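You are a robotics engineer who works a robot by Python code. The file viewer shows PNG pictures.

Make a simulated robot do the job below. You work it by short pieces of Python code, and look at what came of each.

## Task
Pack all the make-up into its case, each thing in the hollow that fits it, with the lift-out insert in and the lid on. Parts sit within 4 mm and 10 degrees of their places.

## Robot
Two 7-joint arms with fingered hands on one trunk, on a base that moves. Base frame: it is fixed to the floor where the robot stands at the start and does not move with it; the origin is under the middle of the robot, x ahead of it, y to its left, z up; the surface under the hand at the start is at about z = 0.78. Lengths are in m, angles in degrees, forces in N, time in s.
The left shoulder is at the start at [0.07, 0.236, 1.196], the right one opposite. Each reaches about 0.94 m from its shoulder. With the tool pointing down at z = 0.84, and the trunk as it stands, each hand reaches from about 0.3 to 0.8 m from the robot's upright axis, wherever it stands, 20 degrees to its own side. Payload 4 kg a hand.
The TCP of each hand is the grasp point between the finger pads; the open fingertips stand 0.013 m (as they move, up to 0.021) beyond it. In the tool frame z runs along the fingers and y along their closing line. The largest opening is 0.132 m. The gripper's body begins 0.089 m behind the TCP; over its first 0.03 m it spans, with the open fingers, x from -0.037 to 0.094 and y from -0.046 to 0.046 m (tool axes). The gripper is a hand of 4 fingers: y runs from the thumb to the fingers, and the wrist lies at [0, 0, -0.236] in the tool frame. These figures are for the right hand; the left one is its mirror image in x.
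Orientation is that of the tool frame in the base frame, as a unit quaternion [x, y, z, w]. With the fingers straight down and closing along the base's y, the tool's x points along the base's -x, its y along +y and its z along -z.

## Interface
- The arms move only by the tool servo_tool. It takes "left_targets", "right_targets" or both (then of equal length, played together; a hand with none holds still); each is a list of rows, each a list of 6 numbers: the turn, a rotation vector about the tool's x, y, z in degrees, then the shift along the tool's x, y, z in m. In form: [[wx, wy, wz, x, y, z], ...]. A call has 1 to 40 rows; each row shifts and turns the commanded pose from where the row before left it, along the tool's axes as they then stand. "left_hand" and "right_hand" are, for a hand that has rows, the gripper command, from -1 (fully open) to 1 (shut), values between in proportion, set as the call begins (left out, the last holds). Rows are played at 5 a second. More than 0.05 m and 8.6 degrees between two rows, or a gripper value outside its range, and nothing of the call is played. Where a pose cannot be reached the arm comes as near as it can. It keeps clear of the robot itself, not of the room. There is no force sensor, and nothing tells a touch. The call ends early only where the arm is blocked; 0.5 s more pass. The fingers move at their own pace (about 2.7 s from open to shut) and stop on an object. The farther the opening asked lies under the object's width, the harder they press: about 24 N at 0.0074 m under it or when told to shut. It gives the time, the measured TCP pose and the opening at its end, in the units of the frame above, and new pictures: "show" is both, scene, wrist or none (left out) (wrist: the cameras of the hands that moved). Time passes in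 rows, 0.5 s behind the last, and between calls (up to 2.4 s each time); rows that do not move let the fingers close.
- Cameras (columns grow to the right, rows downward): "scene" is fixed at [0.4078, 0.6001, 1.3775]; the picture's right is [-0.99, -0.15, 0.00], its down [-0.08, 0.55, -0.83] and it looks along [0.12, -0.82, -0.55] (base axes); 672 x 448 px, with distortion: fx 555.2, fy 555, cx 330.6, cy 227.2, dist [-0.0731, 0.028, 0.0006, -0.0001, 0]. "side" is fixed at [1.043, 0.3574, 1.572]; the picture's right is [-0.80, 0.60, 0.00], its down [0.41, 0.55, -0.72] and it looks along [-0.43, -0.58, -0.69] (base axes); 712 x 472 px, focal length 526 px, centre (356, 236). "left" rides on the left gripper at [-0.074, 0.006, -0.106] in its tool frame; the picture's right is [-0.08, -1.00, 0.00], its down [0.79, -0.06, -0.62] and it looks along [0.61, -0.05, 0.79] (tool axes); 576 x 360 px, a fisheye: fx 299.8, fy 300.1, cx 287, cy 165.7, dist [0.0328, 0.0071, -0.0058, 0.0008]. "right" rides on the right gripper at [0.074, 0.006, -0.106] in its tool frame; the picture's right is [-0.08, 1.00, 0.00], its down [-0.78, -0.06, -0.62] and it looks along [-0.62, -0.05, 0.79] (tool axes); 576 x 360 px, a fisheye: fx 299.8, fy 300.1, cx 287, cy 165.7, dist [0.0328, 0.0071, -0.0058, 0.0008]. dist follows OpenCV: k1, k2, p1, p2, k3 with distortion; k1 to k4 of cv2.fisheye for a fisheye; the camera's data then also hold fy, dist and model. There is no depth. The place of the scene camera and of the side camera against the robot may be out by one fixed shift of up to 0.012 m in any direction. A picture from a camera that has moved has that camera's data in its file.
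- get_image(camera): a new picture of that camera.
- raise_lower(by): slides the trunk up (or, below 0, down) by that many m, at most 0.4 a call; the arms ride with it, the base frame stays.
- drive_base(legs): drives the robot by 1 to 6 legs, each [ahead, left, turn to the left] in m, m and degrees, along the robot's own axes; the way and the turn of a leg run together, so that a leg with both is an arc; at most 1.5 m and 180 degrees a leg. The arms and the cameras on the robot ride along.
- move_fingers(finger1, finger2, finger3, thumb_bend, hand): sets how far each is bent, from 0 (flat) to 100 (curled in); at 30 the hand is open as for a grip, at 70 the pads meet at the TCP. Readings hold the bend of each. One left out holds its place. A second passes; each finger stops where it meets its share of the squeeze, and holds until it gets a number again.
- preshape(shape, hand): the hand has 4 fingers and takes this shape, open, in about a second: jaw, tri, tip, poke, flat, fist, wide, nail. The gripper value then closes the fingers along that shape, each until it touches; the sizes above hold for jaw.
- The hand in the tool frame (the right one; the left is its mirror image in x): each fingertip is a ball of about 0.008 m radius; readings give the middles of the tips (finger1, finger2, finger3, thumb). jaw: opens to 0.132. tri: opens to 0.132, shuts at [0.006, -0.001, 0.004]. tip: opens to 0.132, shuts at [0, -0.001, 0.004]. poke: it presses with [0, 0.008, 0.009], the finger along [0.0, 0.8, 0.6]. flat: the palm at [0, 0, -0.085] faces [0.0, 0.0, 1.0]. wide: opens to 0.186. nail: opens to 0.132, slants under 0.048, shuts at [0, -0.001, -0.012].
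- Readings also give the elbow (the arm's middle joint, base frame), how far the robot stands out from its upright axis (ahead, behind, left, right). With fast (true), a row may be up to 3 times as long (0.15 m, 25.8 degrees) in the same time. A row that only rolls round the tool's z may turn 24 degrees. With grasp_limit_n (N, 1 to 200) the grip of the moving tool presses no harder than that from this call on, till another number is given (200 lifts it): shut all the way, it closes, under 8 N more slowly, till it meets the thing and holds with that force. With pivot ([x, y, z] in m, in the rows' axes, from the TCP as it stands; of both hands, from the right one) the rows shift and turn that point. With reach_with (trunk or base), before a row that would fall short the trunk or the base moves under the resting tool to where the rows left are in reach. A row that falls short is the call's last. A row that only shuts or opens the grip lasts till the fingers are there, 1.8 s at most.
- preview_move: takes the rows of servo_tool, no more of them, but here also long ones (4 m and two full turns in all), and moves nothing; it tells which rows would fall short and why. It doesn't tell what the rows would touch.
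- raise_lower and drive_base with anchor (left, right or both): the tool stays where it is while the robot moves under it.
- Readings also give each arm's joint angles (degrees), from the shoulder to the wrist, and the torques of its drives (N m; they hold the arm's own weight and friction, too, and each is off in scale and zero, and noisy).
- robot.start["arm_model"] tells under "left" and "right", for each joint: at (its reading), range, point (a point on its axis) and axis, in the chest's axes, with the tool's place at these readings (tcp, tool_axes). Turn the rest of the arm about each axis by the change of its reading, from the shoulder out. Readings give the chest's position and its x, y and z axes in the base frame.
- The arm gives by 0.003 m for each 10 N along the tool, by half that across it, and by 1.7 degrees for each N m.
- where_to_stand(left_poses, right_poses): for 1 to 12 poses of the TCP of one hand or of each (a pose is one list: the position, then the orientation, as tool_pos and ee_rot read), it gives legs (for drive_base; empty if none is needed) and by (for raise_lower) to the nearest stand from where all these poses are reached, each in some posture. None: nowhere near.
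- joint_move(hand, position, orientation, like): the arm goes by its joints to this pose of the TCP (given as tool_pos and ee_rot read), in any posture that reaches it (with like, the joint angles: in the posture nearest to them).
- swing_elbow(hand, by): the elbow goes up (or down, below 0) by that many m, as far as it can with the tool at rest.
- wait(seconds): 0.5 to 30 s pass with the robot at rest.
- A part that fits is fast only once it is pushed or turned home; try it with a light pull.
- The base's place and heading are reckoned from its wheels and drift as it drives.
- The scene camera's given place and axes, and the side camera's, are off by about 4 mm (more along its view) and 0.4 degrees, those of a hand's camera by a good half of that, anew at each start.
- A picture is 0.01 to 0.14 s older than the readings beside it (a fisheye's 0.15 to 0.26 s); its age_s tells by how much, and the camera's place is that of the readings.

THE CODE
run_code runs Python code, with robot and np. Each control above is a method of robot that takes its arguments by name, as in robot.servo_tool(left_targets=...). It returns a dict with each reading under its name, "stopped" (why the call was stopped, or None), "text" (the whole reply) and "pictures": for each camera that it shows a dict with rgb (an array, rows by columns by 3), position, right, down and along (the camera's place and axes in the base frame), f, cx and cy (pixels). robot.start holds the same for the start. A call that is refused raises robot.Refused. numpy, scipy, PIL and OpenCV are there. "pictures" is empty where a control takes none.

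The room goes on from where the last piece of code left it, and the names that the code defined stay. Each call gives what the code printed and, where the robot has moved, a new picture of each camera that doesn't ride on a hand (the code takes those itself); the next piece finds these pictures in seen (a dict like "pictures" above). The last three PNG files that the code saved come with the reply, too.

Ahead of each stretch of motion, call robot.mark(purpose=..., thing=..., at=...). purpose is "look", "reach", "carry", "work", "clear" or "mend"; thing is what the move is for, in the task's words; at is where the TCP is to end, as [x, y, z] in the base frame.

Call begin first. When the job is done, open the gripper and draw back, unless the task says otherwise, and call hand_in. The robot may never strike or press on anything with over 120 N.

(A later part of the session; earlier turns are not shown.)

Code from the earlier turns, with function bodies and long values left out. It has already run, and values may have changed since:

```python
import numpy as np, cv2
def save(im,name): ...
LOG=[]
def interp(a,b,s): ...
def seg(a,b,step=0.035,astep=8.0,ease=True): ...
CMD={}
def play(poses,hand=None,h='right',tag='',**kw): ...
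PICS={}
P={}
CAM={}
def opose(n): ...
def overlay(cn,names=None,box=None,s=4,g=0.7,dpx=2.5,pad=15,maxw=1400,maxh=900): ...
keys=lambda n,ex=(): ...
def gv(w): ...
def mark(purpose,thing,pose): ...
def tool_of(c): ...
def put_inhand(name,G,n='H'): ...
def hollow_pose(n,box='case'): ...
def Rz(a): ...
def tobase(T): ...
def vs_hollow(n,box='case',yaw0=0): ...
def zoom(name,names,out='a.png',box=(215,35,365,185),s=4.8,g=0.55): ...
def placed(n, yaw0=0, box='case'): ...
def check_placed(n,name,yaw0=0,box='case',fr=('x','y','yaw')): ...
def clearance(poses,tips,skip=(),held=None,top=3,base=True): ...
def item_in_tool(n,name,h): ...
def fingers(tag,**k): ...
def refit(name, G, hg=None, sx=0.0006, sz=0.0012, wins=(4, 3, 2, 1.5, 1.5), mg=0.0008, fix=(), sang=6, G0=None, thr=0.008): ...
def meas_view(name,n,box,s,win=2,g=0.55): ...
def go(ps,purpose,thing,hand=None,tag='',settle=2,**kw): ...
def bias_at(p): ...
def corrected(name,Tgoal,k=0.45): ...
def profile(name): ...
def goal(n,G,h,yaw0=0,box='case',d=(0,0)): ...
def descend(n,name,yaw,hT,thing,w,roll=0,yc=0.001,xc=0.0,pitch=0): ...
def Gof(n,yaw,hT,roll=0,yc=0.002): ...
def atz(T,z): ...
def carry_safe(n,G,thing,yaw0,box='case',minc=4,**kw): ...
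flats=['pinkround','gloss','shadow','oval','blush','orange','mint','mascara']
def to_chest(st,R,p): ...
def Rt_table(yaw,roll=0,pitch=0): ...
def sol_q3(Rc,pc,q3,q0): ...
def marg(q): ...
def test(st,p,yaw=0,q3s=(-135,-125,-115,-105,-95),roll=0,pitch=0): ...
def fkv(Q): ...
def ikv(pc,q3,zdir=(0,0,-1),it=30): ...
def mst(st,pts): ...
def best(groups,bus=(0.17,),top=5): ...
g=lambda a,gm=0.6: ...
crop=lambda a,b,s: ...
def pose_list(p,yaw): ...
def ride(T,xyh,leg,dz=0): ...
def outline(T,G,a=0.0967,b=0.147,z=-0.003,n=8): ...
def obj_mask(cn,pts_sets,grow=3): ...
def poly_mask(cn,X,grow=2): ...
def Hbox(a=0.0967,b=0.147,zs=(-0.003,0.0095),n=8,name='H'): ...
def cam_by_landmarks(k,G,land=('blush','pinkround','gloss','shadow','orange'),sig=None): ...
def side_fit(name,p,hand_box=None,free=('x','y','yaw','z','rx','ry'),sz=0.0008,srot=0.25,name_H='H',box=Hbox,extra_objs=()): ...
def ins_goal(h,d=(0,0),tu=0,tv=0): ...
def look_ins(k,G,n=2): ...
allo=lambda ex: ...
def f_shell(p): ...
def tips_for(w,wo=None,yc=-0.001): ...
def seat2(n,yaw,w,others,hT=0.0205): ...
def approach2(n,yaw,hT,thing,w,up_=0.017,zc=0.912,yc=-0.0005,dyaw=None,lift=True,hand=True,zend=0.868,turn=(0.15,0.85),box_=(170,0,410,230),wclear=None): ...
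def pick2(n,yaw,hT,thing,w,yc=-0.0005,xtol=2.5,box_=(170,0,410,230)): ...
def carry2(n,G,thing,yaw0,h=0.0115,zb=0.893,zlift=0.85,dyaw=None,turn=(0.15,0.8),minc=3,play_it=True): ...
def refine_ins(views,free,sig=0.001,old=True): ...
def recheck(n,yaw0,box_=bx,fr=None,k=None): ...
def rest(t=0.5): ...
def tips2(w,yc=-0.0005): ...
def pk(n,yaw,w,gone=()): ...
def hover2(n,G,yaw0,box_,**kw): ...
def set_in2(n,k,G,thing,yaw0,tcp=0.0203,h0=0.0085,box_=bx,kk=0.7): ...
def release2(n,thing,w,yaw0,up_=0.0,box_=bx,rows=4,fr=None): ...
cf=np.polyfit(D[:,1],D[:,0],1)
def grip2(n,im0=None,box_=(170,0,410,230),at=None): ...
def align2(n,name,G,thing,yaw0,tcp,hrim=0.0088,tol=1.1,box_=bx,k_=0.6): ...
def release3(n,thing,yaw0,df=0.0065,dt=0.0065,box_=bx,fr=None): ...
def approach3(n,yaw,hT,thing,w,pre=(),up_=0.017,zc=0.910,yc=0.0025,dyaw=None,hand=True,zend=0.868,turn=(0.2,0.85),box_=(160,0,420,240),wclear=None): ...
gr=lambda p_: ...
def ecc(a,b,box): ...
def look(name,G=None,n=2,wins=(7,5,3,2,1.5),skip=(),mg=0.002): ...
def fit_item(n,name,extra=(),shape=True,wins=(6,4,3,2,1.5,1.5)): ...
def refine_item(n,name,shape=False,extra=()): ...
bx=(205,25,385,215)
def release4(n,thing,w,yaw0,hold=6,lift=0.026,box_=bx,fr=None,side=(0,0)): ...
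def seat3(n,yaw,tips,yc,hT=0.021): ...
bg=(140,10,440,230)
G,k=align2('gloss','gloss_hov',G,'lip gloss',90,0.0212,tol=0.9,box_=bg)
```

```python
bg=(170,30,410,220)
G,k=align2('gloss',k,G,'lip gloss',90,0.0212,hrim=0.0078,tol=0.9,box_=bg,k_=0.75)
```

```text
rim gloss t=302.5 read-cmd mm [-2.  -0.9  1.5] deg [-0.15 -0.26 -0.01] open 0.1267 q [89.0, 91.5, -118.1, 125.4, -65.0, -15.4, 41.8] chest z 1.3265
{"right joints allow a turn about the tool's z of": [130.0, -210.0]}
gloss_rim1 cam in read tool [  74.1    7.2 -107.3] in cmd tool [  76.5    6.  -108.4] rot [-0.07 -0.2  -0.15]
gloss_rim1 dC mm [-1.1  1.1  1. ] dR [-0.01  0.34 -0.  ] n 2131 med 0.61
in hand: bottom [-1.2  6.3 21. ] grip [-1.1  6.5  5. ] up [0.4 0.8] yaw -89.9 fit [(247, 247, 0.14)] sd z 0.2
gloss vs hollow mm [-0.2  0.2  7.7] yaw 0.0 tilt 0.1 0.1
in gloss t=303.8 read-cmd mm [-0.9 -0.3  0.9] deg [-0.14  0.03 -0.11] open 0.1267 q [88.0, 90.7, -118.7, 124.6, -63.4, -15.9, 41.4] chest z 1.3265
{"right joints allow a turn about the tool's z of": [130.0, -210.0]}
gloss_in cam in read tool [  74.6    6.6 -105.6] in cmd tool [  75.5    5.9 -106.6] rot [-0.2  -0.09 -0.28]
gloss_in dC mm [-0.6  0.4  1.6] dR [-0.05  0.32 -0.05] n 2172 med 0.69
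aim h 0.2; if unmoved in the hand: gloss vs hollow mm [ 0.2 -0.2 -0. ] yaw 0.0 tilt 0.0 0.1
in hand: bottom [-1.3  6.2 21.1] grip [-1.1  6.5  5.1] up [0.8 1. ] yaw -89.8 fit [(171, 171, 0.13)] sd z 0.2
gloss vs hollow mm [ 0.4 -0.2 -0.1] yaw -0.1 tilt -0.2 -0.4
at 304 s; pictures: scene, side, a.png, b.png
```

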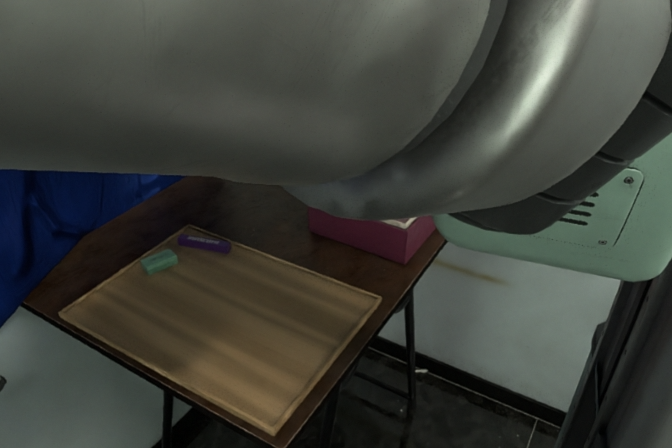

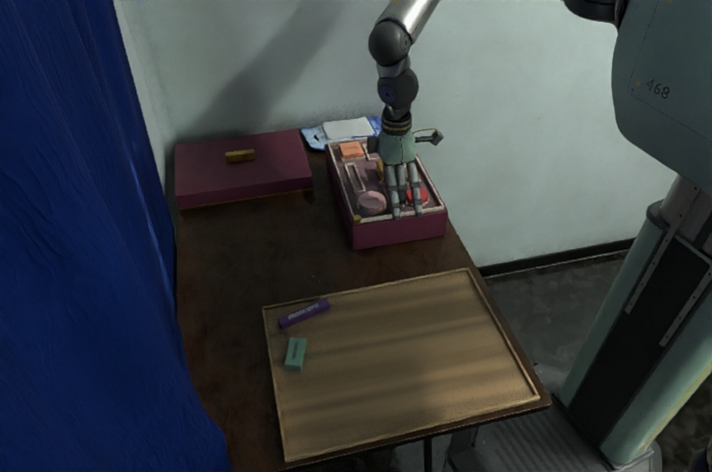

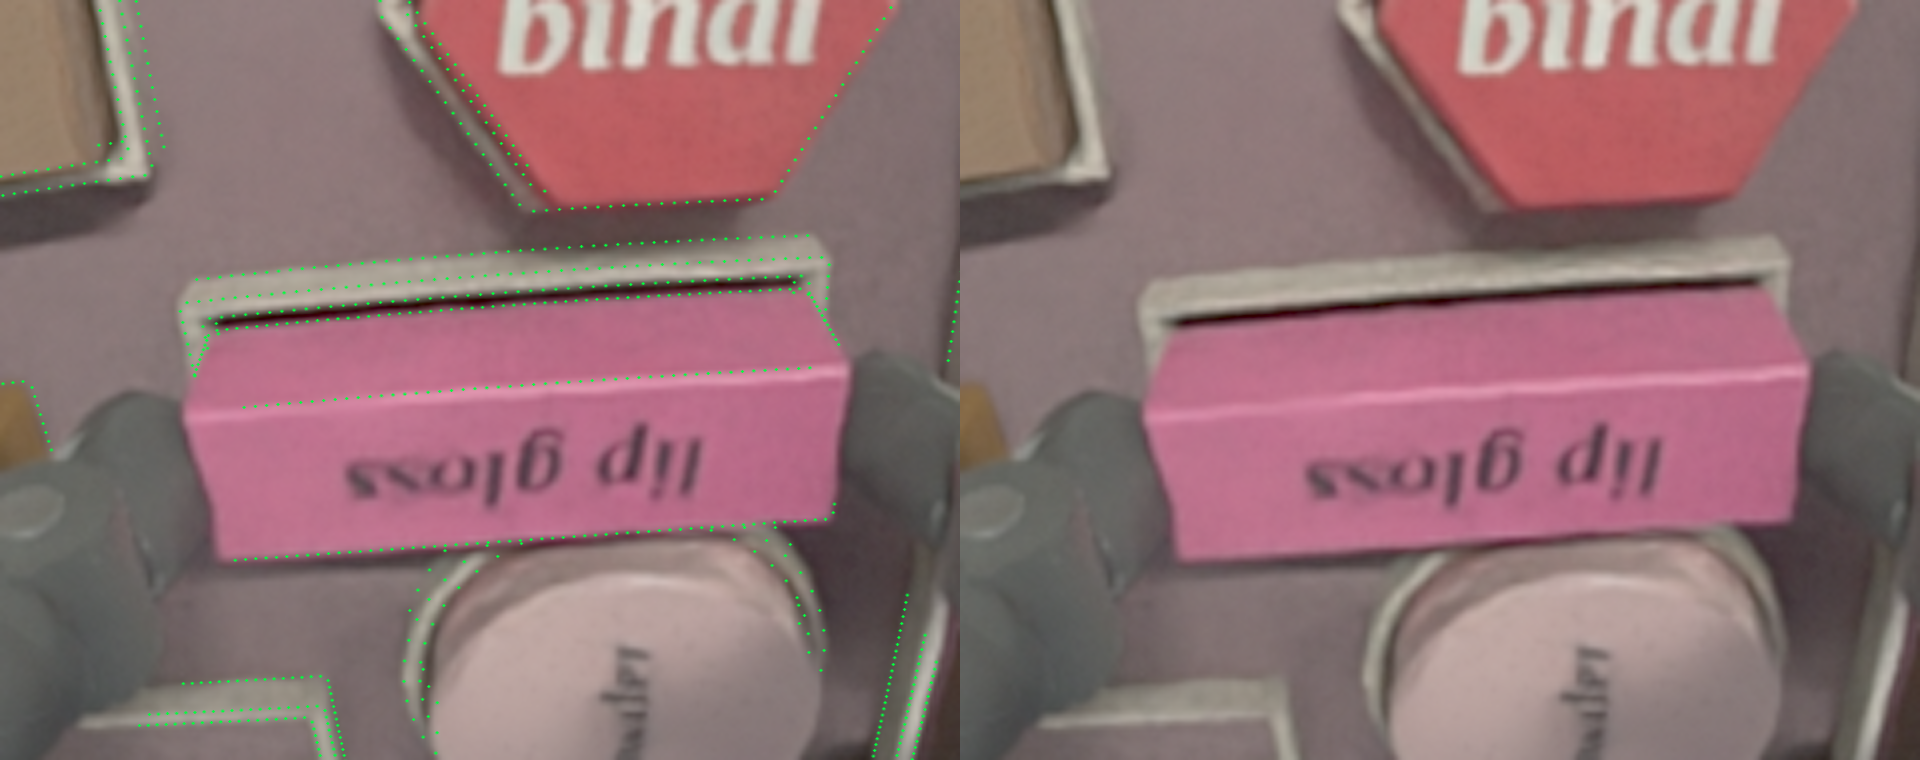

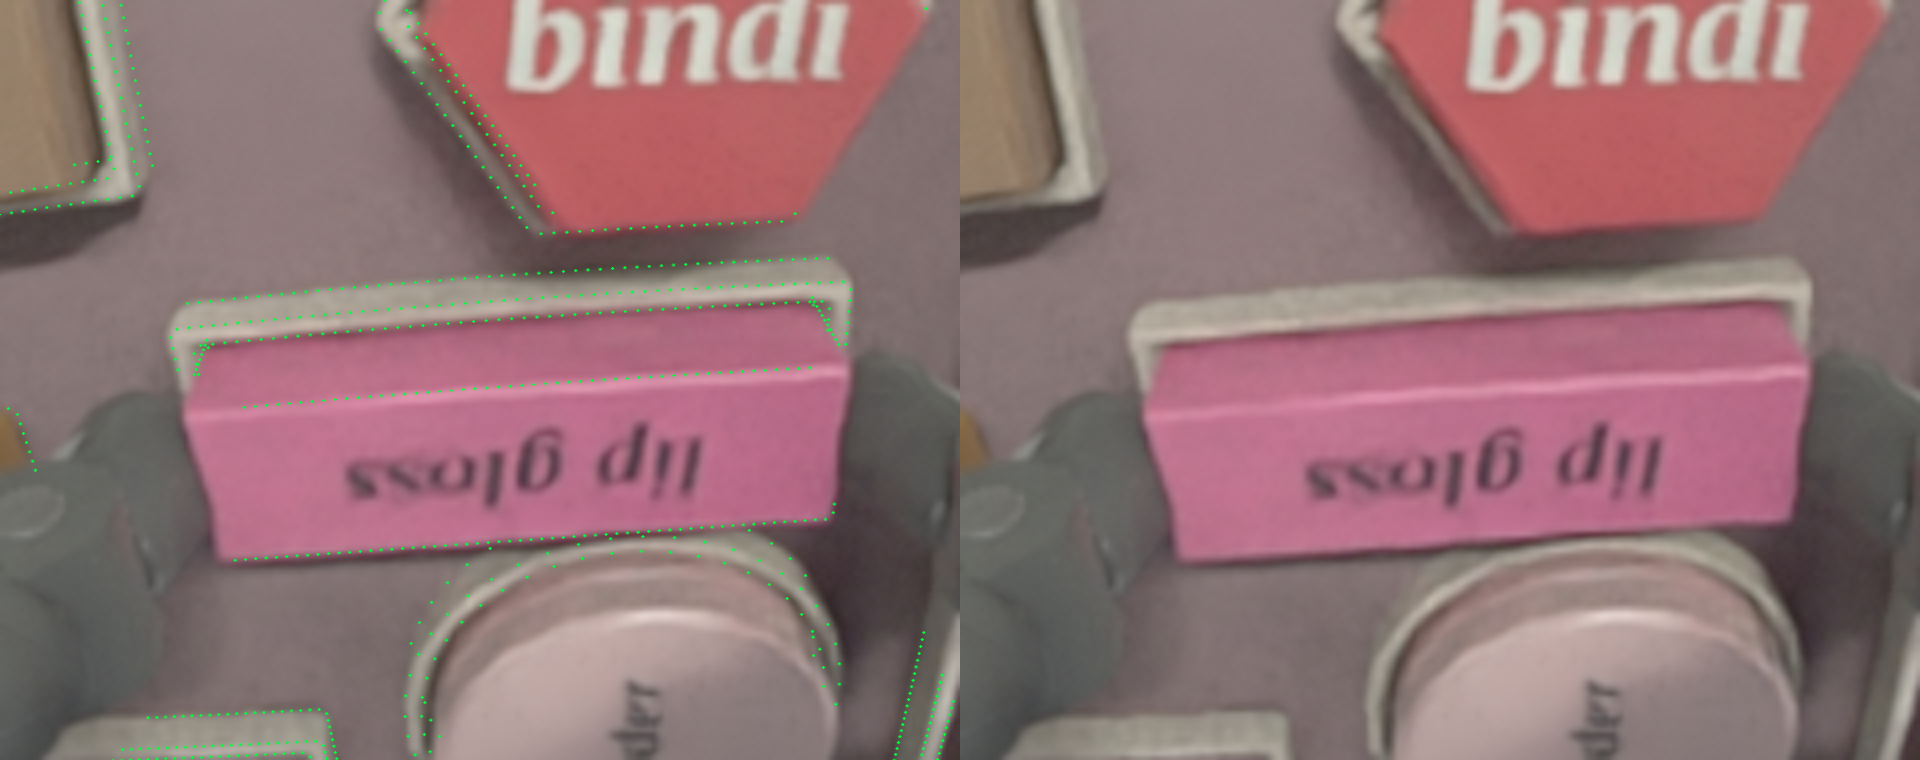

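```python
def release5(n,thing,yaw0,dy=0.006,lift=0.026,box_=bx,side=0.002):
    tp=np.array(LOG[-1]['right_fingertips']); Tt=tobase(tool_of(CAM[n+'_in'])); t2=tp.copy(); t2[1,1]+=dy
    print(clearance([Tt],t2,top=5), 'bend',np.polyval(cf,tp[1,1]+dy))
    T=CMD['right']; dv=-T[0][:,1]*side; T1=(T[0],T[1]+dv+np.array([0,0,lift])); Ta=(T[0],T[1]+0.7*dv+np.array([0,0,0.003]))
    return T,Ta,T1,float(np.polyval(cf,tp[1,1]+dy))
T,Ta,T1,b2=release5('gloss','lip gloss',90)
print(LOG[-1]['right_fingertips'],LOG[-1]['right_bend'],np.polyval(cf,LOG[-1]['right_fingertips'][1][1]))
```

```text
[('ins:gloss:f4', 0.5, 0), ('shell:wall:f4', 10.7, 0), ('blush_p::f2', 22.4, 0), ('shadow_p::f4', 24.6, 0), ('pinkround_p::f2', 27.5, 0)] bend 42.75205156595368
[[0.023, 0.1018, -0.0124], [0.0, 0.0476, 0.0055], [-0.0229, 0.1014, -0.0123], [0.0005, -0.0352, 0.004]] [1.0, 47.0, 1.0, 54.0] 46.29391047391613
at 304 s; pictures: none, as the robot has not moved
```

```python
def rel_done(n,thing,yaw0,T,Ta,T1,b2,box_):
    mark('clear',thing,T1); fingers('release '+n,finger2=b2)
    r=play([Ta,interp(Ta,T1,0.45),T1],tag='lift '+n); print(np.round(np.array(r['right_fingertips'])*1000,1).tolist())
    m=placed(n,yaw0,'ins'); P[m+'.x'],P[m+'.y']=0.5*(P[m+'.x']+P['H.x']),0.5*(P[m+'.y']+P['H.y'])
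    look(n+'_rel',skip=(m,)); PICS[n+'_rel']['contact']=True
    check_placed(n,n+'_rel',yaw0,'ins',fr=('x','y','yaw')); zoom(n+'_rel',['ins',m],'c.png',box_,4); bak={k:P[k] for k in keys(m)}
    check_placed(n,n+'_rel',yaw0,'ins',fr=('x','y','yaw','dz','rx','ry')); P.update(bak)
rel_done('gloss','lip gloss',90,T,Ta,T1,42,(170,0,410,200))
```

```text
release gloss t 305.0 [[23.0, 101.8, -12.4], [0.3, 53.6, 5.6], [-22.9, 101.4, -12.3], [-0.1, -37.4, 3.6]] [1.0, 43.0, 1.0, 54.0] 0.1269
lift gloss t=306.2 read-cmd mm [-1.9  0.6  1.4] deg [-0.27 -0.06 -0.11] open 0.1265 q [90.1, 93.3, -115.0, 127.2, -69.0, -13.9, 42.7] chest z 1.3265
{"right joints allow a turn about the tool's z of": [130.0, -210.0]}
[[23.0, 101.8, -12.4], [0.3, 53.6, 5.6], [-22.9, 101.4, -12.3], [-1.0, -36.8, 4.5]]
gloss_rel cam in read tool [  73.5    4.3 -106.1] in cmd tool [  75.5    4.2 -107.5] rot [-0.26 -0.14 -0.23]
gloss_rel dC mm [-1.1  1.3  2.2] dR [ 0.01  0.28 -0.02] n 2080 med 0.63
gloss placed: off mm [-0.5  0.9  0. ] yaw -0.1 tilt 0.0 0.0 [(185, 186, 0.24441321908142363)]
gloss placed: off mm [ 0.7  0.8 -1.5] yaw -0.5 tilt -0.8 -1.2 [(186, 187, 0.1431550093728611)]
at 306 s; pictures: scene, side, c.png
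```

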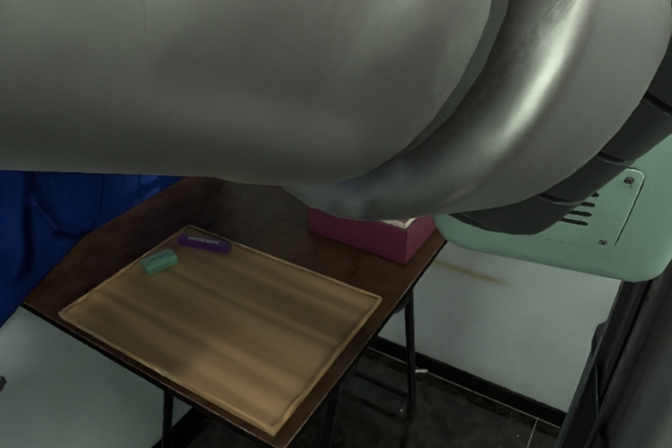

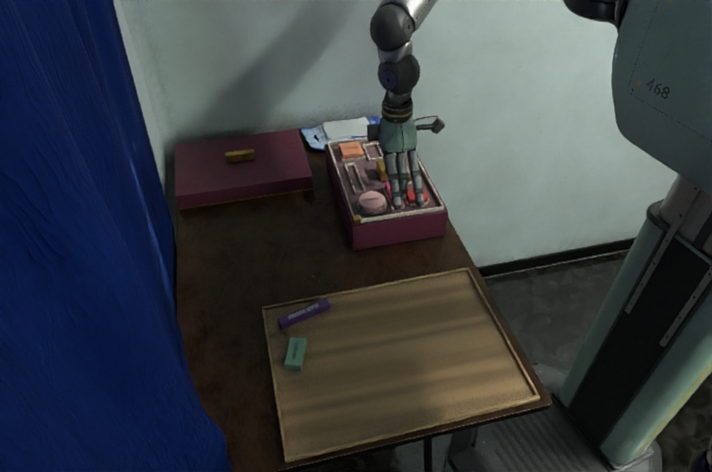

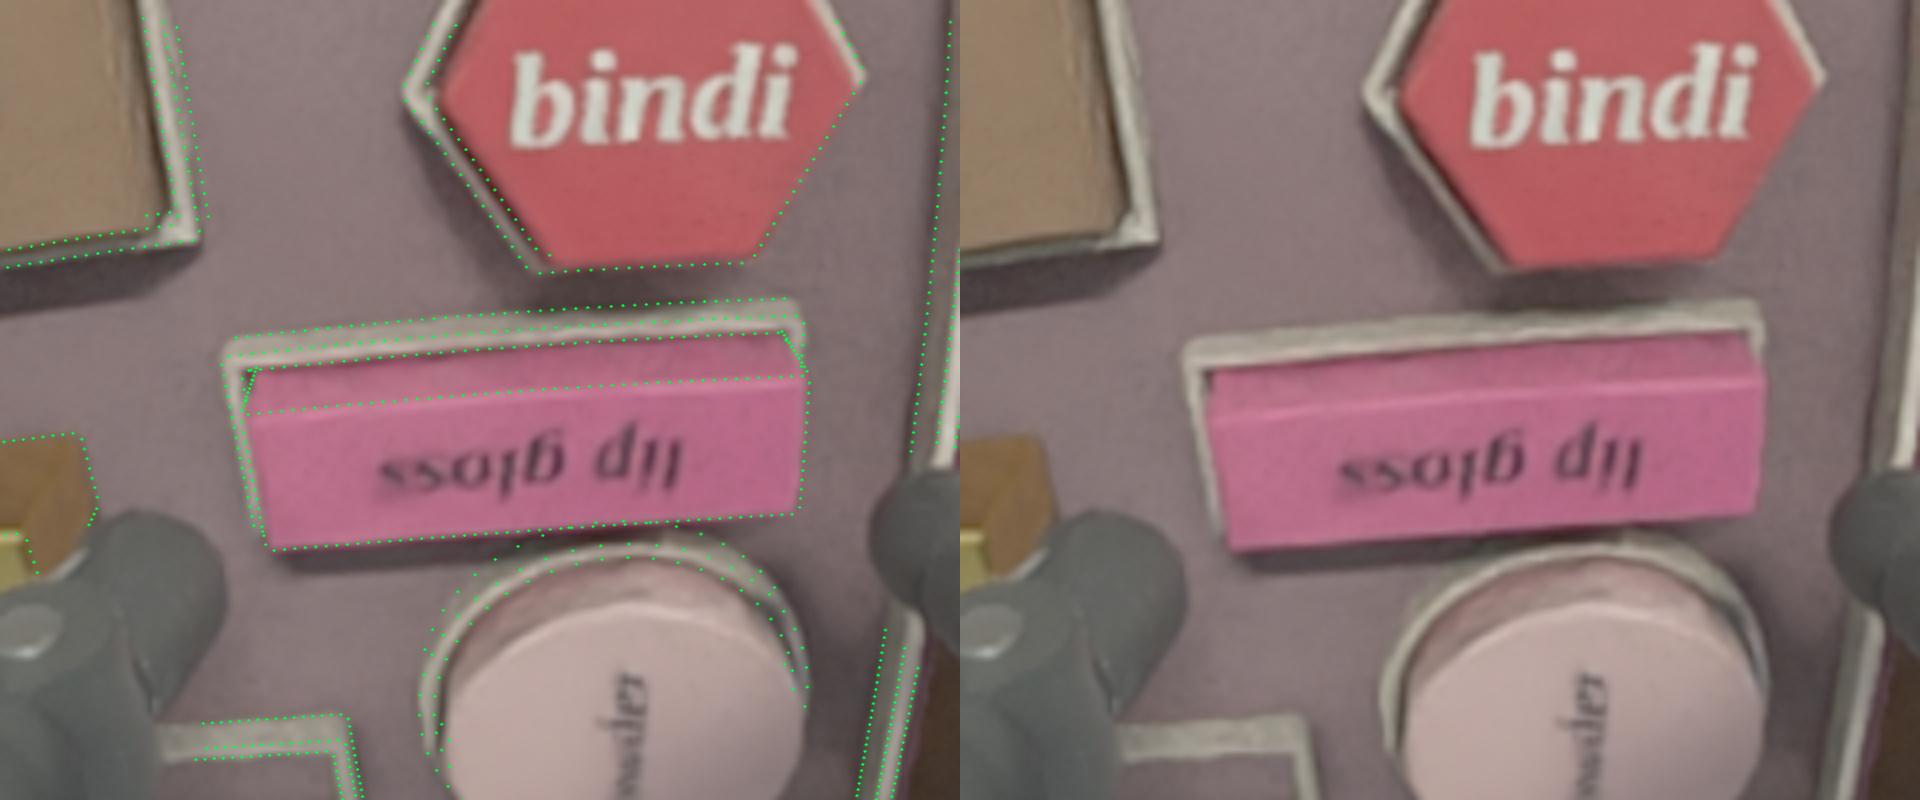

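```python
print([(k,round(P[k],4)) for k in keys('mint')],[(k,round(P[k],4)) for k in keys('mascara')])
r=approach3('mint',P['mint.yaw']-90,0.019,'hairpin',0.071,box_=(160,0,420,230))
```

```text
[('mint.x', np.float64(0.8075)), ('mint.y', np.float64(0.1975)), ('mint.yaw', np.float64(71.0125)), ('mint.a', np.float64(0.0566)), ('mint.b', np.float64(0.0256)), ('mint.h', np.float64(0.0166))] [('mascara.x', np.float64(0.7774)), ('mascara.y', np.float64(0.1136)), ('mascara.yaw', np.float64(15.7293)), ('mascara.a', np.float64(0.1001)), ('mascara.b', np.float64(0.016)), ('mascara.h', np.float64(0.0151))]
15 clear [('mint::f2', 9.9, 12), ('mascara::f4', 19.5, 12), ('pinkround_p::f4', 22.9, 1), ('ins:edge:f4', 29.9, 2)] | at grasp [('mascara::f4', 14.9, 0)]
pre mint t=310.4 read-cmd mm [-2.1  1.   2.2] deg [ 0.09 -0.4  -0.21] open 0.0713 q [81.5, 19.0, -113.7, 61.2, -62.6, 4.7, 75.0] chest z 1.3226
{"right joints allow a turn about the tool's z of": [110.0, -260.0]}
[[23.4, 101.4, -10.7], [-0.2, 44.0, 5.3], [-22.9, 101.3, -11.0], [0.2, -44.9, 3.8]]
mint_pre cam in read tool [  73.6    5.8 -105.5] in cmd tool [  76.7    6.  -107.2] rot [ 0.1  -0.48 -0.4 ]
[(184, 237, 0.30980150635358594)]
mint {'x': 807.3, 'y': 197.2, 'yaw': 70.3, 'a': 56.3, 'b': 26.1, 'h': 16.6}
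mint in tool mm [ 0.1  1.9 21.5] tool yaw -18.8 tool z [ 0.009 -0.008 -1.   ]
at 310 s; pictures: scene, side, a.png
```

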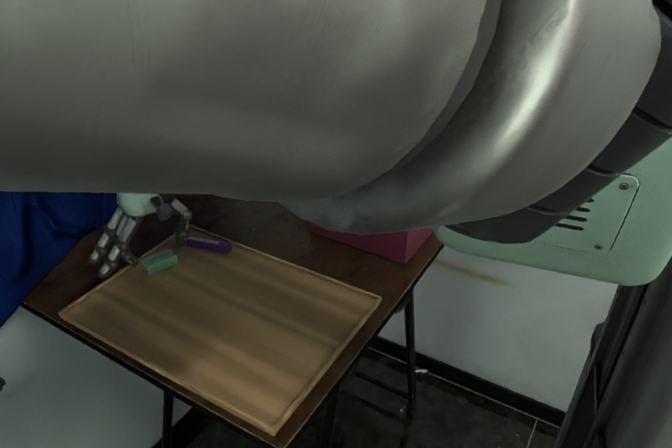

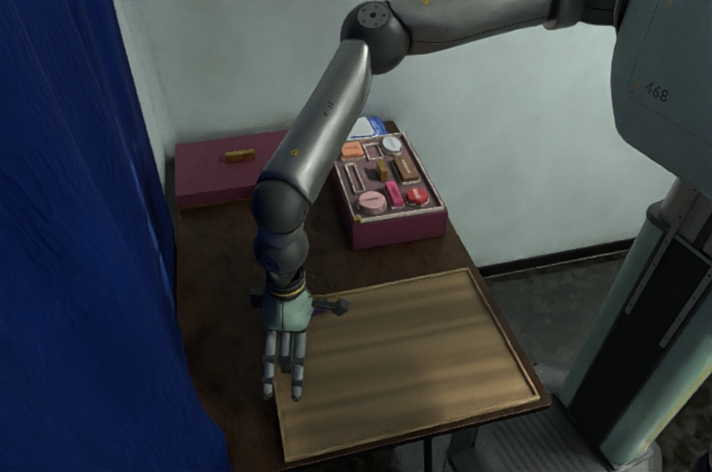

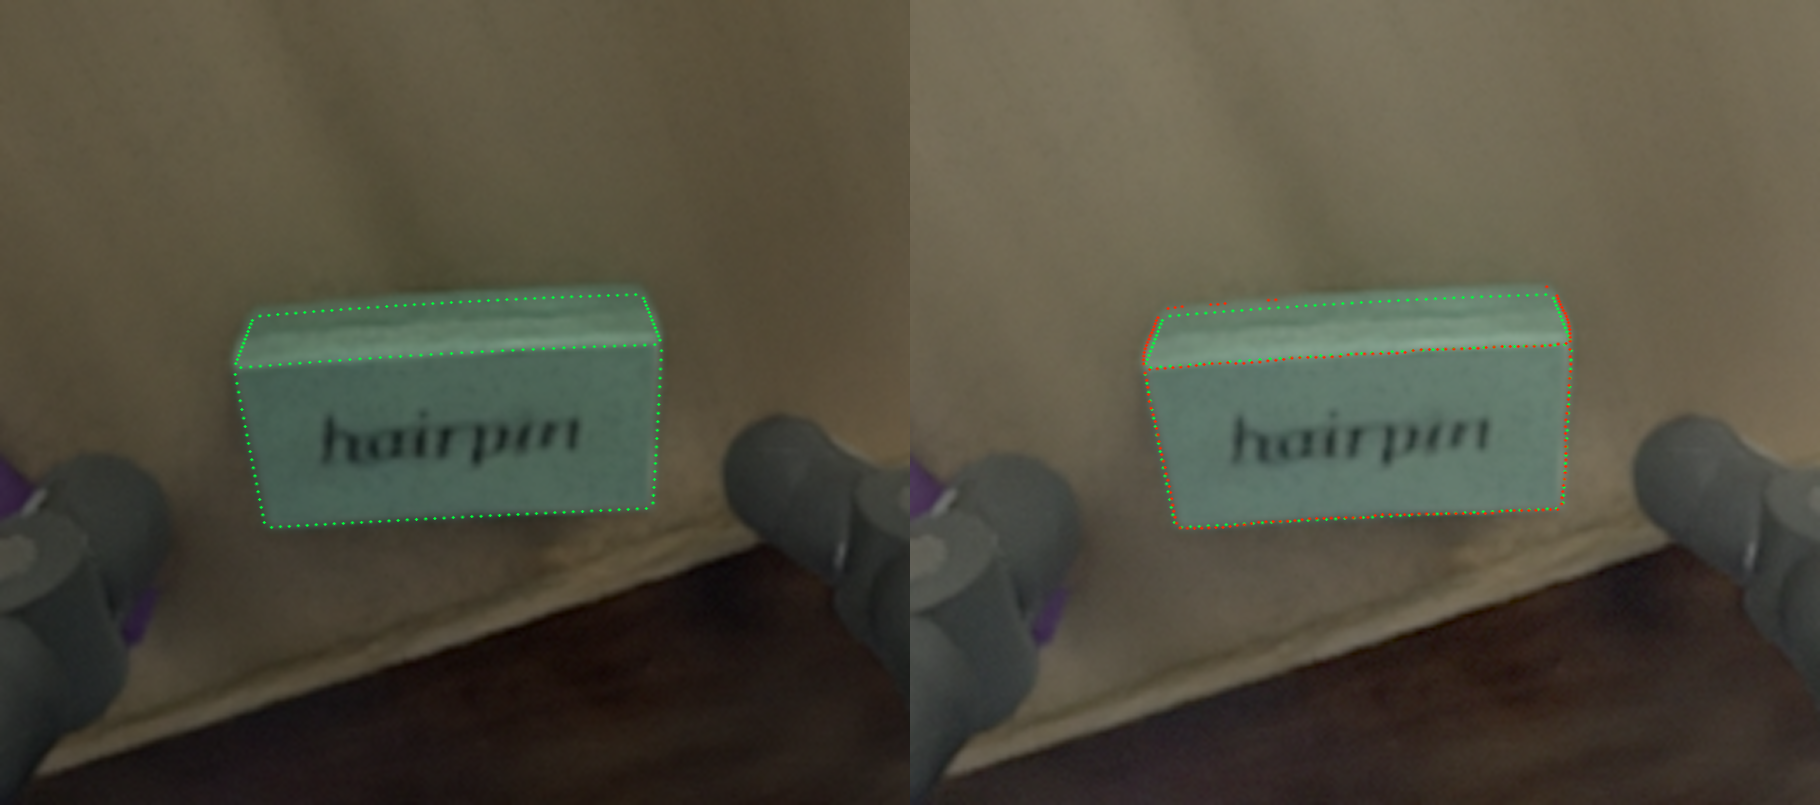

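```python
P['mint.h']=0.0195; P['mint.x']-=0.0015
refine_item('mint','mint_pre',True); item_in_tool('mint','mint_pre',0.014)
bm=(190,50,400,180)
save(np.hstack([overlay('mint_pre',['mint'],bm,4.5,g=0.7),meas_view('mint_pre','mint',bm,4.5)]),'a.png')
```

```text
[(243, 243, 0.45353827763916627)]
mint {'x': 805.8, 'y': 197.6, 'yaw': 70.3, 'a': 55.7, 'b': 26.0, 'h': 19.0}
mint in tool mm [ 1.7  1.9 21.5] tool yaw -18.8 tool z [ 0.009 -0.008 -1.   ]
at 310 s; pictures: a.png
```

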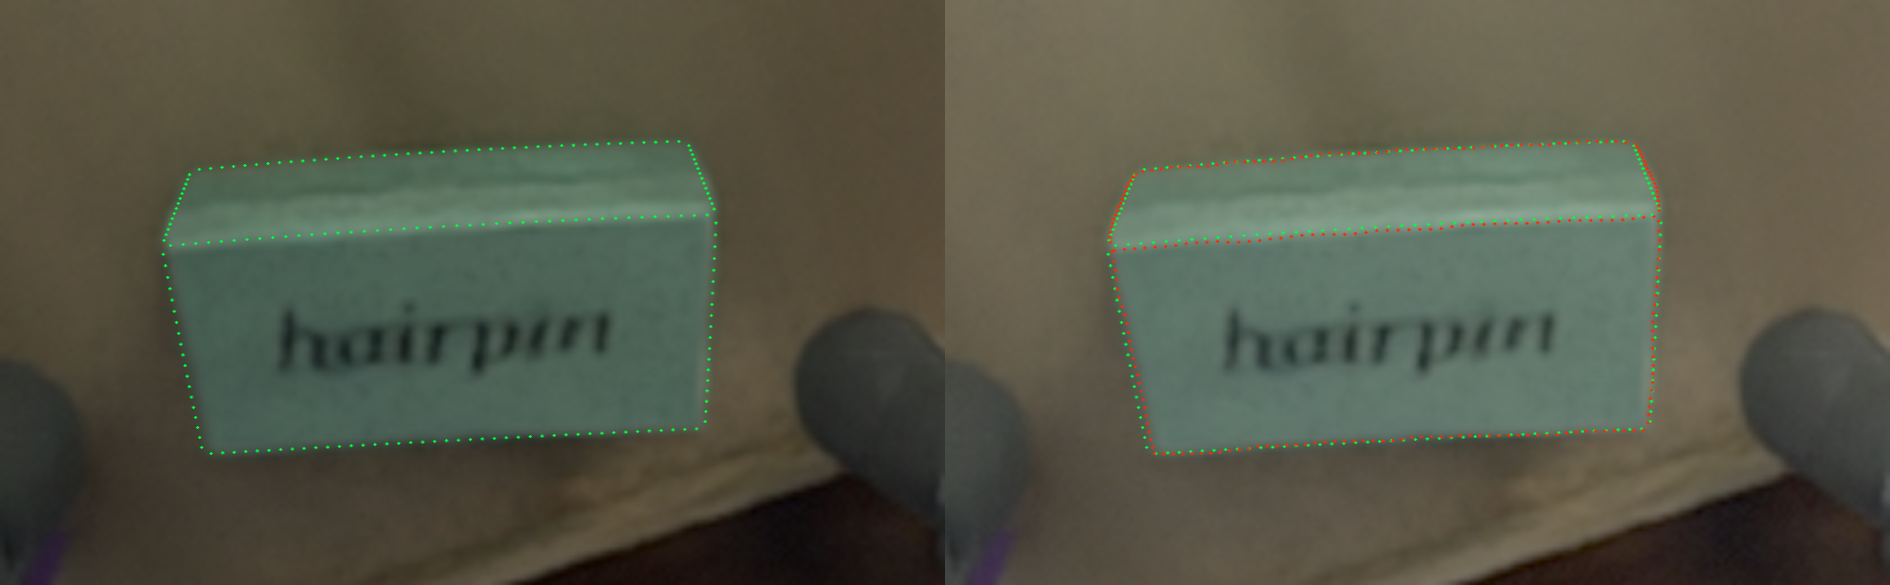

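```python
G,G0=pick2('mint',P['mint.yaw']-90,0.0195,'hairpin',0.071,yc=0.0015,box_=(160,30,420,220),xtol=3)
```

```text
clear [('mint::f4', 6.9, 3), ('mascara::f4', 17.9, 1)]
at mint t=311.7 read-cmd mm [-2.1  0.5  2.8] deg [-0.1  -0.21 -0.06] open 0.0713 q [79.7, 18.2, -113.6, 58.9, -61.6, 4.9, 74.8] chest z 1.3226
{"right joints allow a turn about the tool's z of": [120.0, -270.0]}
mint_at cam in read tool [  73.8    5.9 -106.6] in cmd tool [  76.4    5.4 -109.1] rot [ 0.   -0.17 -0.  ]
[(257, 263, 0.2876178942700248)]
mint {'x': 806.0, 'y': 198.4, 'yaw': 70.4, 'a': 55.4, 'b': 26.3, 'h': 18.6}
mint in tool mm [-0.5  2.8  5.2] tool yaw -20.0 tool z [ 0.001 -0.001 -1.   ]
pinch t 313.0 [[23.4, 101.4, -10.7], [0.7, 38.3, 4.9], [-22.9, 101.3, -11.0], [0.3, -31.2, 3.8]] [1.0, 52.0, 1.0, 58.0] 0.1204
mint_grip cam in read tool [  73.8    5.8 -106.6] in cmd tool [  76.3    5.3 -109.1] rot [-0.01 -0.18  0.  ]
in hand: bottom [-0.1  4.7 19.5] grip [-0.6  4.7  4.9] up [-1.7  0.1] yaw 89.6 fit [(224, 224, 0.23)] sd z 0.3
at 313 s; pictures: scene, side, a.png
```

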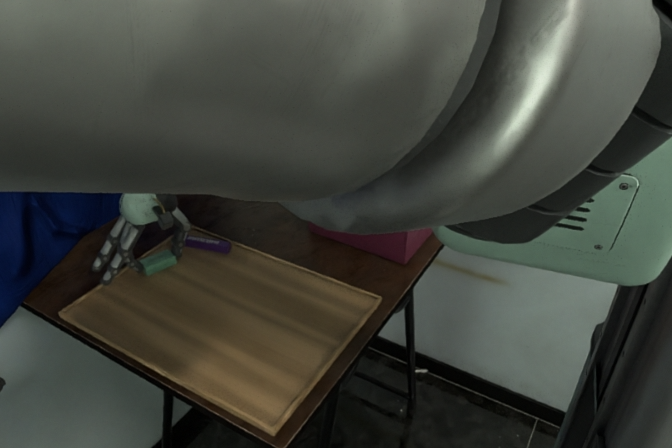

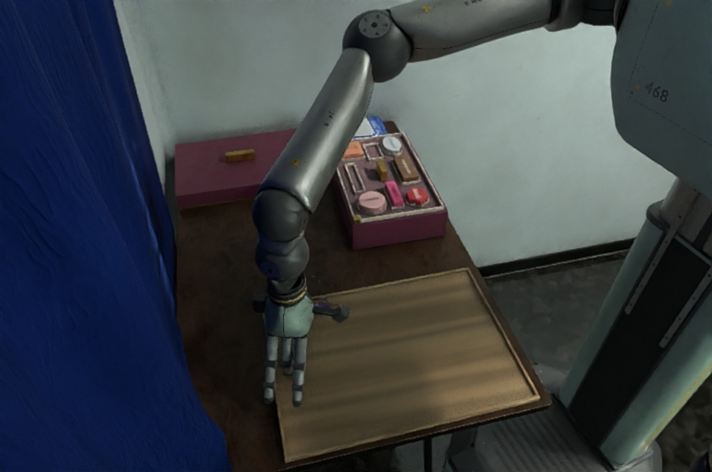

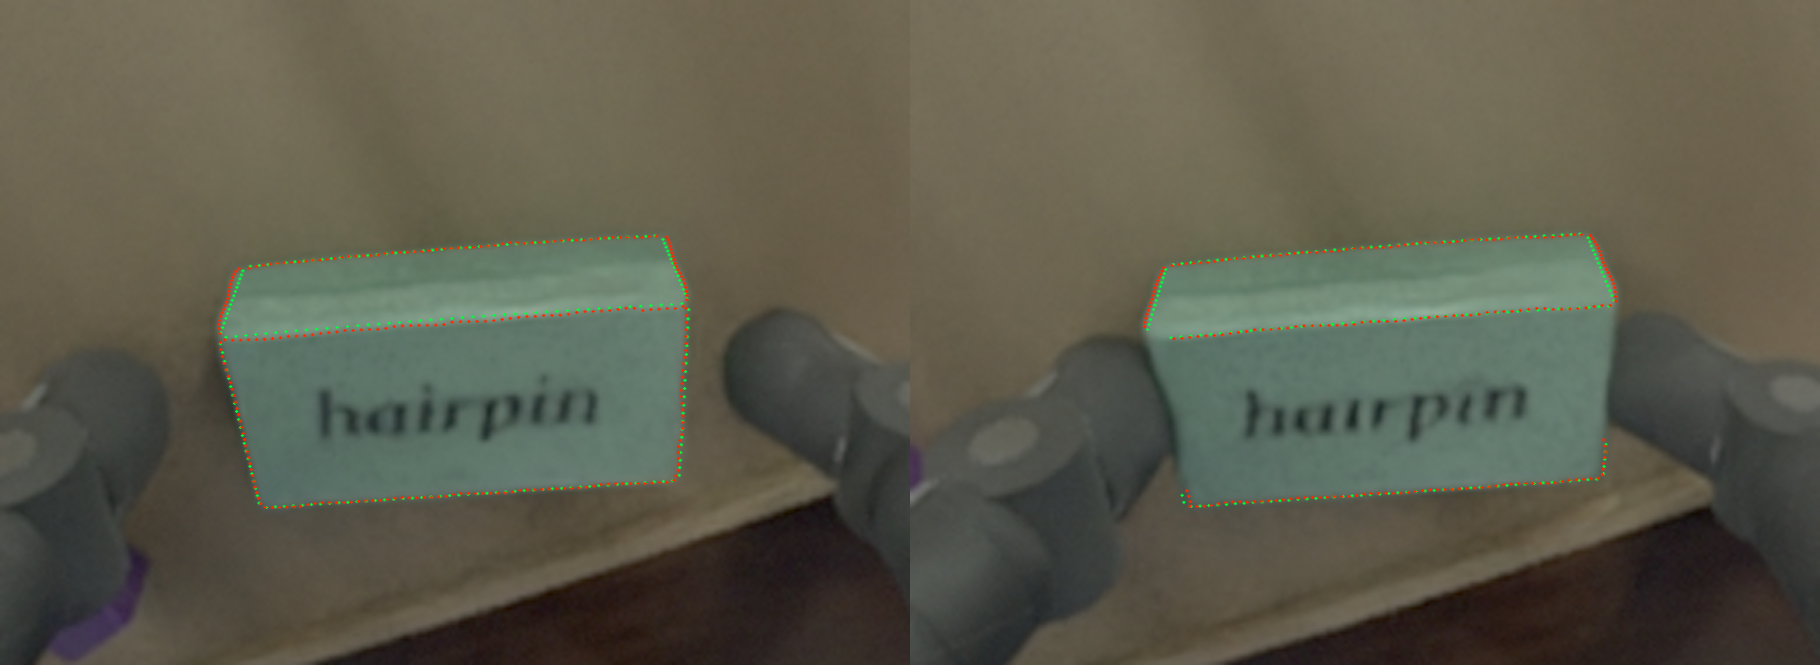

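```python
Gfit_mint=G; Gm=(G0[0],np.array([G0[1][0],G[1][1],G0[1][2]])); print(np.round(G0[1]*1000,1),np.round(np.degrees(G0[0][:2,2]),1))
G=Gm
carry2('mint',G,'hairpin',-90,zb=0.892,h=0.0115,play_it=False)
print(hollow_pose('mint','ins')[1])
```

```text
[-0.5  2.8 19.7] [-0. -0.]
20 end yaw -1.1 [ 0. -0.  0.] clear [('ins:mint:held', 3.7, 18), ('orange_p::held', 11.9, 18), ('ins:handle:held', 13.4, 14), ('shell:wall:held', 14.3, 18), ('oval_p::held', 19.1, 18)]
seated [('ins:mint:f2', 0.4, 0), ('shadow_p::f1', 10.2, 0), ('shell:wall:f4', 10.5, 0), ('orange_p::f4', 19.3, 0), ('oval_p::f4', 21.4, 0)]
[ 0.539 -0.278  0.851]
at 313 s; pictures: none, as the robot has not moved
```

```python
Tg=goal('mint',G,0.0005,-90,'ins'); tp=np.array(LOG[-1]['right_fingertips'])
W=(Tg[0]@tp.T).T+Tg[1]; Ri,ti=opose('ins'); L=(W-ti)@Ri
print(np.round(L*1000,1)); print([(k,round(P[k],4)) for k in P if k.startswith('ins.') and not any(f in k for f in flats)])
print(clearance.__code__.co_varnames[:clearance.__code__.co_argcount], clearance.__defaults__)
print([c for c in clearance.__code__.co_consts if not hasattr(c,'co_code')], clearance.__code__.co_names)
```

```text
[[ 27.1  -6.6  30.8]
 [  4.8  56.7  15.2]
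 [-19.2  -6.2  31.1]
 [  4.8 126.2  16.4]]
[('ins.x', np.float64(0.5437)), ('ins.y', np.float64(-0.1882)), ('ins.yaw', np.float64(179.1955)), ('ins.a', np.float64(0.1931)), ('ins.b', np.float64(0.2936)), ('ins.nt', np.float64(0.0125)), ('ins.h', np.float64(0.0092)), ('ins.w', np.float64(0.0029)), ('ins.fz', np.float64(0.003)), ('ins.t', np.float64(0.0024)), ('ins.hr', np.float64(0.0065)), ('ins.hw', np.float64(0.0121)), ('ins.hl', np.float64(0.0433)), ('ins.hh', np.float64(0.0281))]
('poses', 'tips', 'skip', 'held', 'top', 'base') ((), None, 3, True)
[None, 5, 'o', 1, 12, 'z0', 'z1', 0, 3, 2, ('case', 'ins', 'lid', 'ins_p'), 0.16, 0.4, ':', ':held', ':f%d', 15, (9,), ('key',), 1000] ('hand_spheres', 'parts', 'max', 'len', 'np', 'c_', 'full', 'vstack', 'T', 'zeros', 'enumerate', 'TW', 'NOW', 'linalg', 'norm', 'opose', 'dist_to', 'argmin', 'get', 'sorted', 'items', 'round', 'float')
at 313 s; pictures: none, as the robot has not moved
```

```python
carry2('mint',G,'hairpin',-90,zb=0.892,h=0.0115)
bm=(175,20,415,220)
G1,d=hover2('mint',G,-90,bm)
```

```text
20 end yaw -1.1 [ 0. -0.  0.] clear [('ins:mint:held', 3.7, 18), ('orange_p::held', 11.9, 18), ('ins:handle:held', 13.4, 14), ('shell:wall:held', 14.3, 18), ('oval_p::held', 19.1, 18)]
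seated [('ins:mint:f2', 0.4, 0), ('shadow_p::f1', 10.2, 0), ('shell:wall:f4', 10.5, 0), ('orange_p::f4', 19.3, 0), ('oval_p::f4', 21.4, 0)]
hover mint t=318.4 read-cmd mm [-0.8 -0.1 -0.1] deg [-0.21 -0.15 -0.03] open 0.1202 q [92.9, 106.1, -116.0, 104.9, -67.3, -6.6, 10.0] chest z 1.3227
{"right joints allow a turn about the tool's z of": [160.0, -180.0]}
mint_hov cam in read tool [  74.8    5.4 -107.3] in cmd tool [  75.9    4.9 -107.1] rot [-0.04 -0.25 -0.1 ]
mint_hov dC mm [-0.4  0.7  0.5] dR [ 0.01  0.21 -0.09] n 1334 med 0.56
in hand: bottom [-0.2  4.8 19.4] grip [-0.6  4.7  4.8] up [-1.7 -0.2] yaw 89.4 fit [(217, 225, 0.21)] sd z 0.2
mint vs hollow mm [-1.1 -0.3 11.2] yaw 0.0 tilt 0.1 1.4
at 318 s; pictures: scene, side, a.png
```

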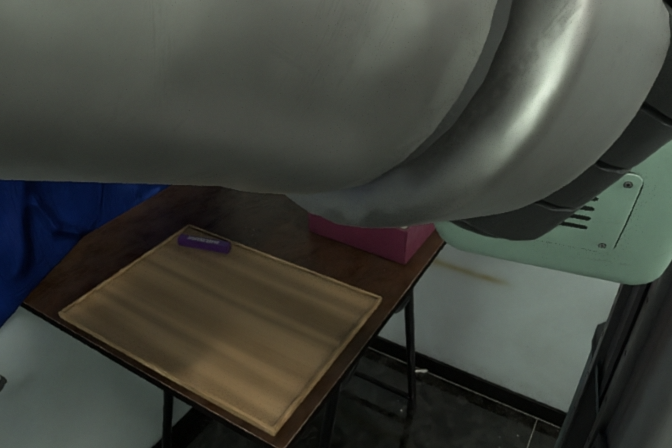

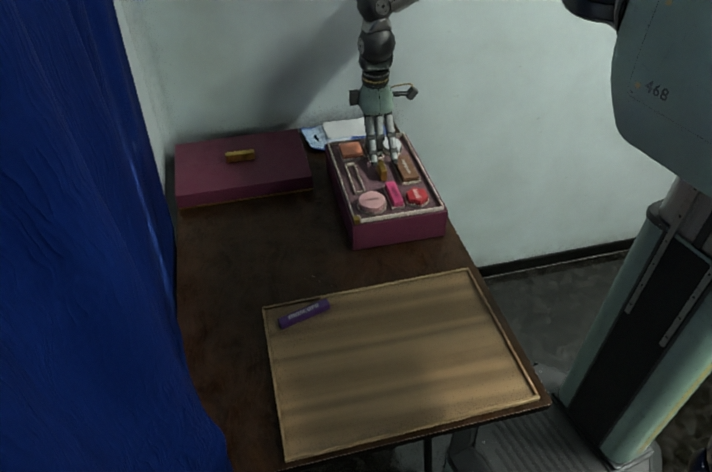

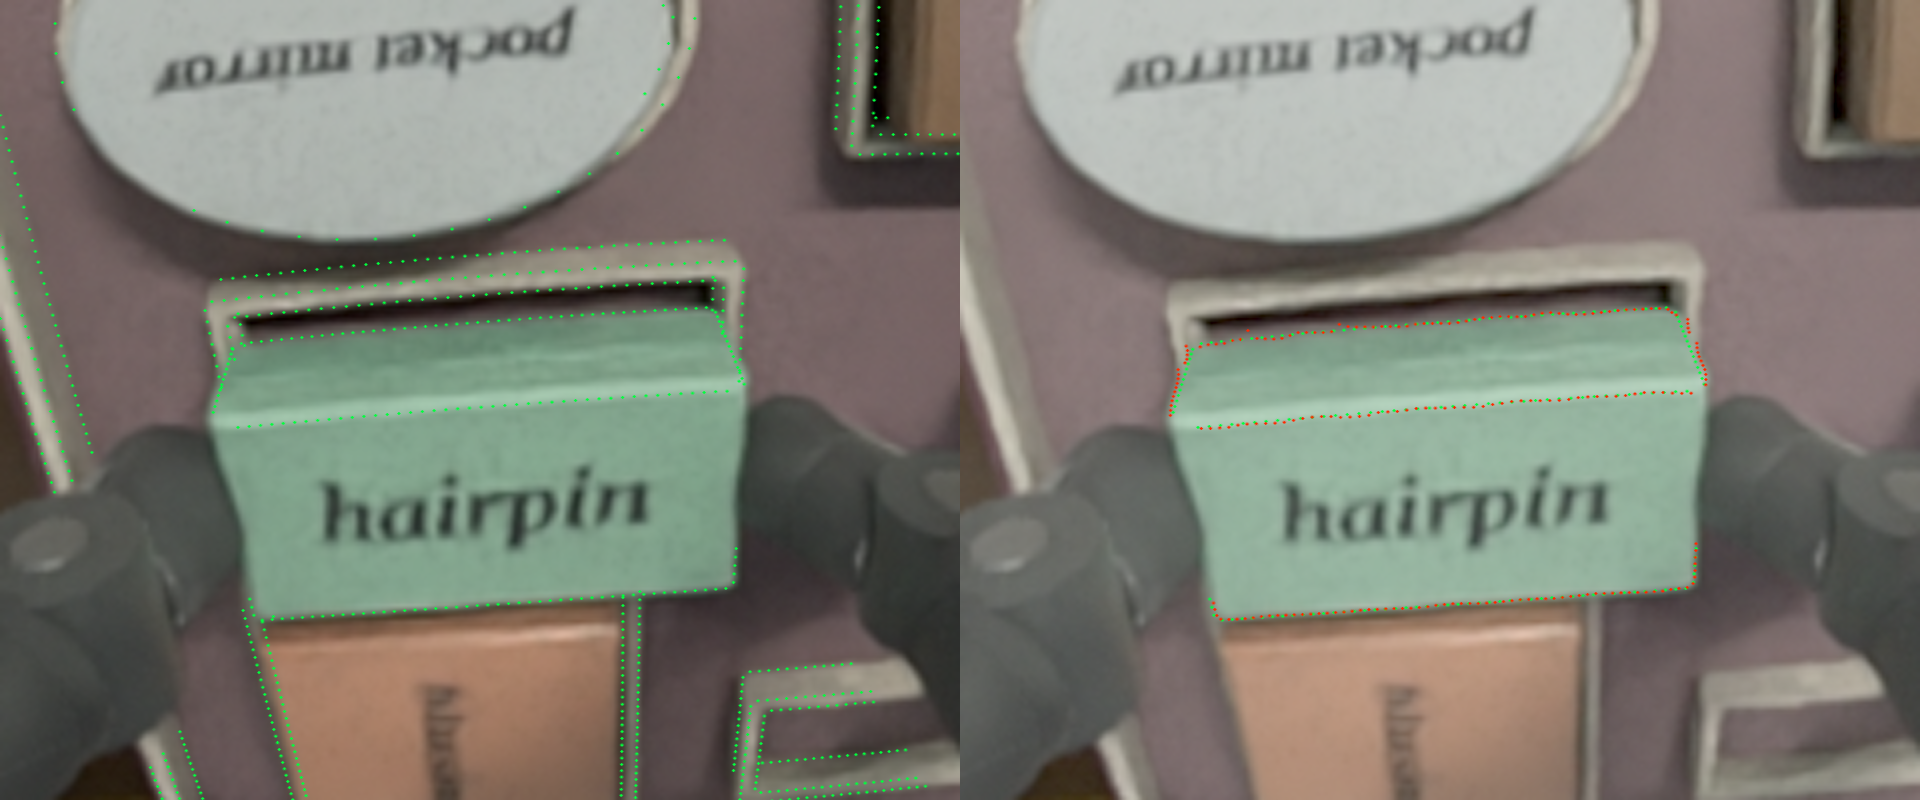

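```python
def align3(n,name,G,thing,yaw0,tcp,hrim=0.0083,tol=(1.1,1.1),box_=bx,k_=0.6,d0=(0,0),go_in=True):
    # the grip G stays as measured on the tray; the refit only tells whether it has moved
    T=corrected(name,goal(n,G,hrim,yaw0,'ins',d0),k_); r=go(seg(CMD['right'],T,0.002,1.0,ease=False),'carry',thing,tag='rim '+n,settle=2)
    k=n+'_rim'; i=0
    while k in PICS: i+=1; k=n+'_rim%d'%i
    look(k,G); refit(k,G,sx=0.0005,sz=0.0005,sang=1.0,wins=(2.5,2,1.5,1.5)); put_inhand(k,G); d=vs_hollow(n,'ins',yaw0); zoom(k,['ins','H'],'a.png',box_,4)
    if go_in and (np.abs(d[:2]-np.array(d0)*1000)<np.array(tol)).all(): set_in2(n,k,G,thing,yaw0,tcp,h0=hrim-0.001,box_=box_)
    else: print('NOT SET IN')
    return k
G=(Gm[0]@Rz(0.3) if False else Gm[0],np.array([-0.0005,0.00475,0.0196]))
k=align3('mint','mint_hov',G,'hairpin',-90,0.0205,box_=bm,tol=(1.0,0.95))
```

```text
rim mint t=319.3 read-cmd mm [-2.8 -0.   0. ] deg [-0.12 -0.17 -0.24] open 0.1202 q [92.6, 105.8, -116.4, 104.6, -66.6, -6.5, 9.5] chest z 1.3227
{"right joints allow a turn about the tool's z of": [160.0, -180.0]}
mint_rim cam in read tool [  73.3    5.9 -105.9] in cmd tool [  76.4    5.3 -105.7] rot [-0.09 -0.14 -0.29]
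mint_rim dC mm [-1.  -0.1  0.6] dR [-0.03  0.14  0.02] n 1365 med 0.56
in hand: bottom [-0.6  5.1 19.9] grip [-0.9  5.   5.3] up [-1.  -0.3] yaw 89.4 fit [(211, 225, 0.2)] sd z 0.2
mint vs hollow mm [-1.1 -0.4  7.5] yaw 0.2 tilt -0.0 -0.0
NOT SET IN
at 319 s; pictures: scene, side, a.png
```

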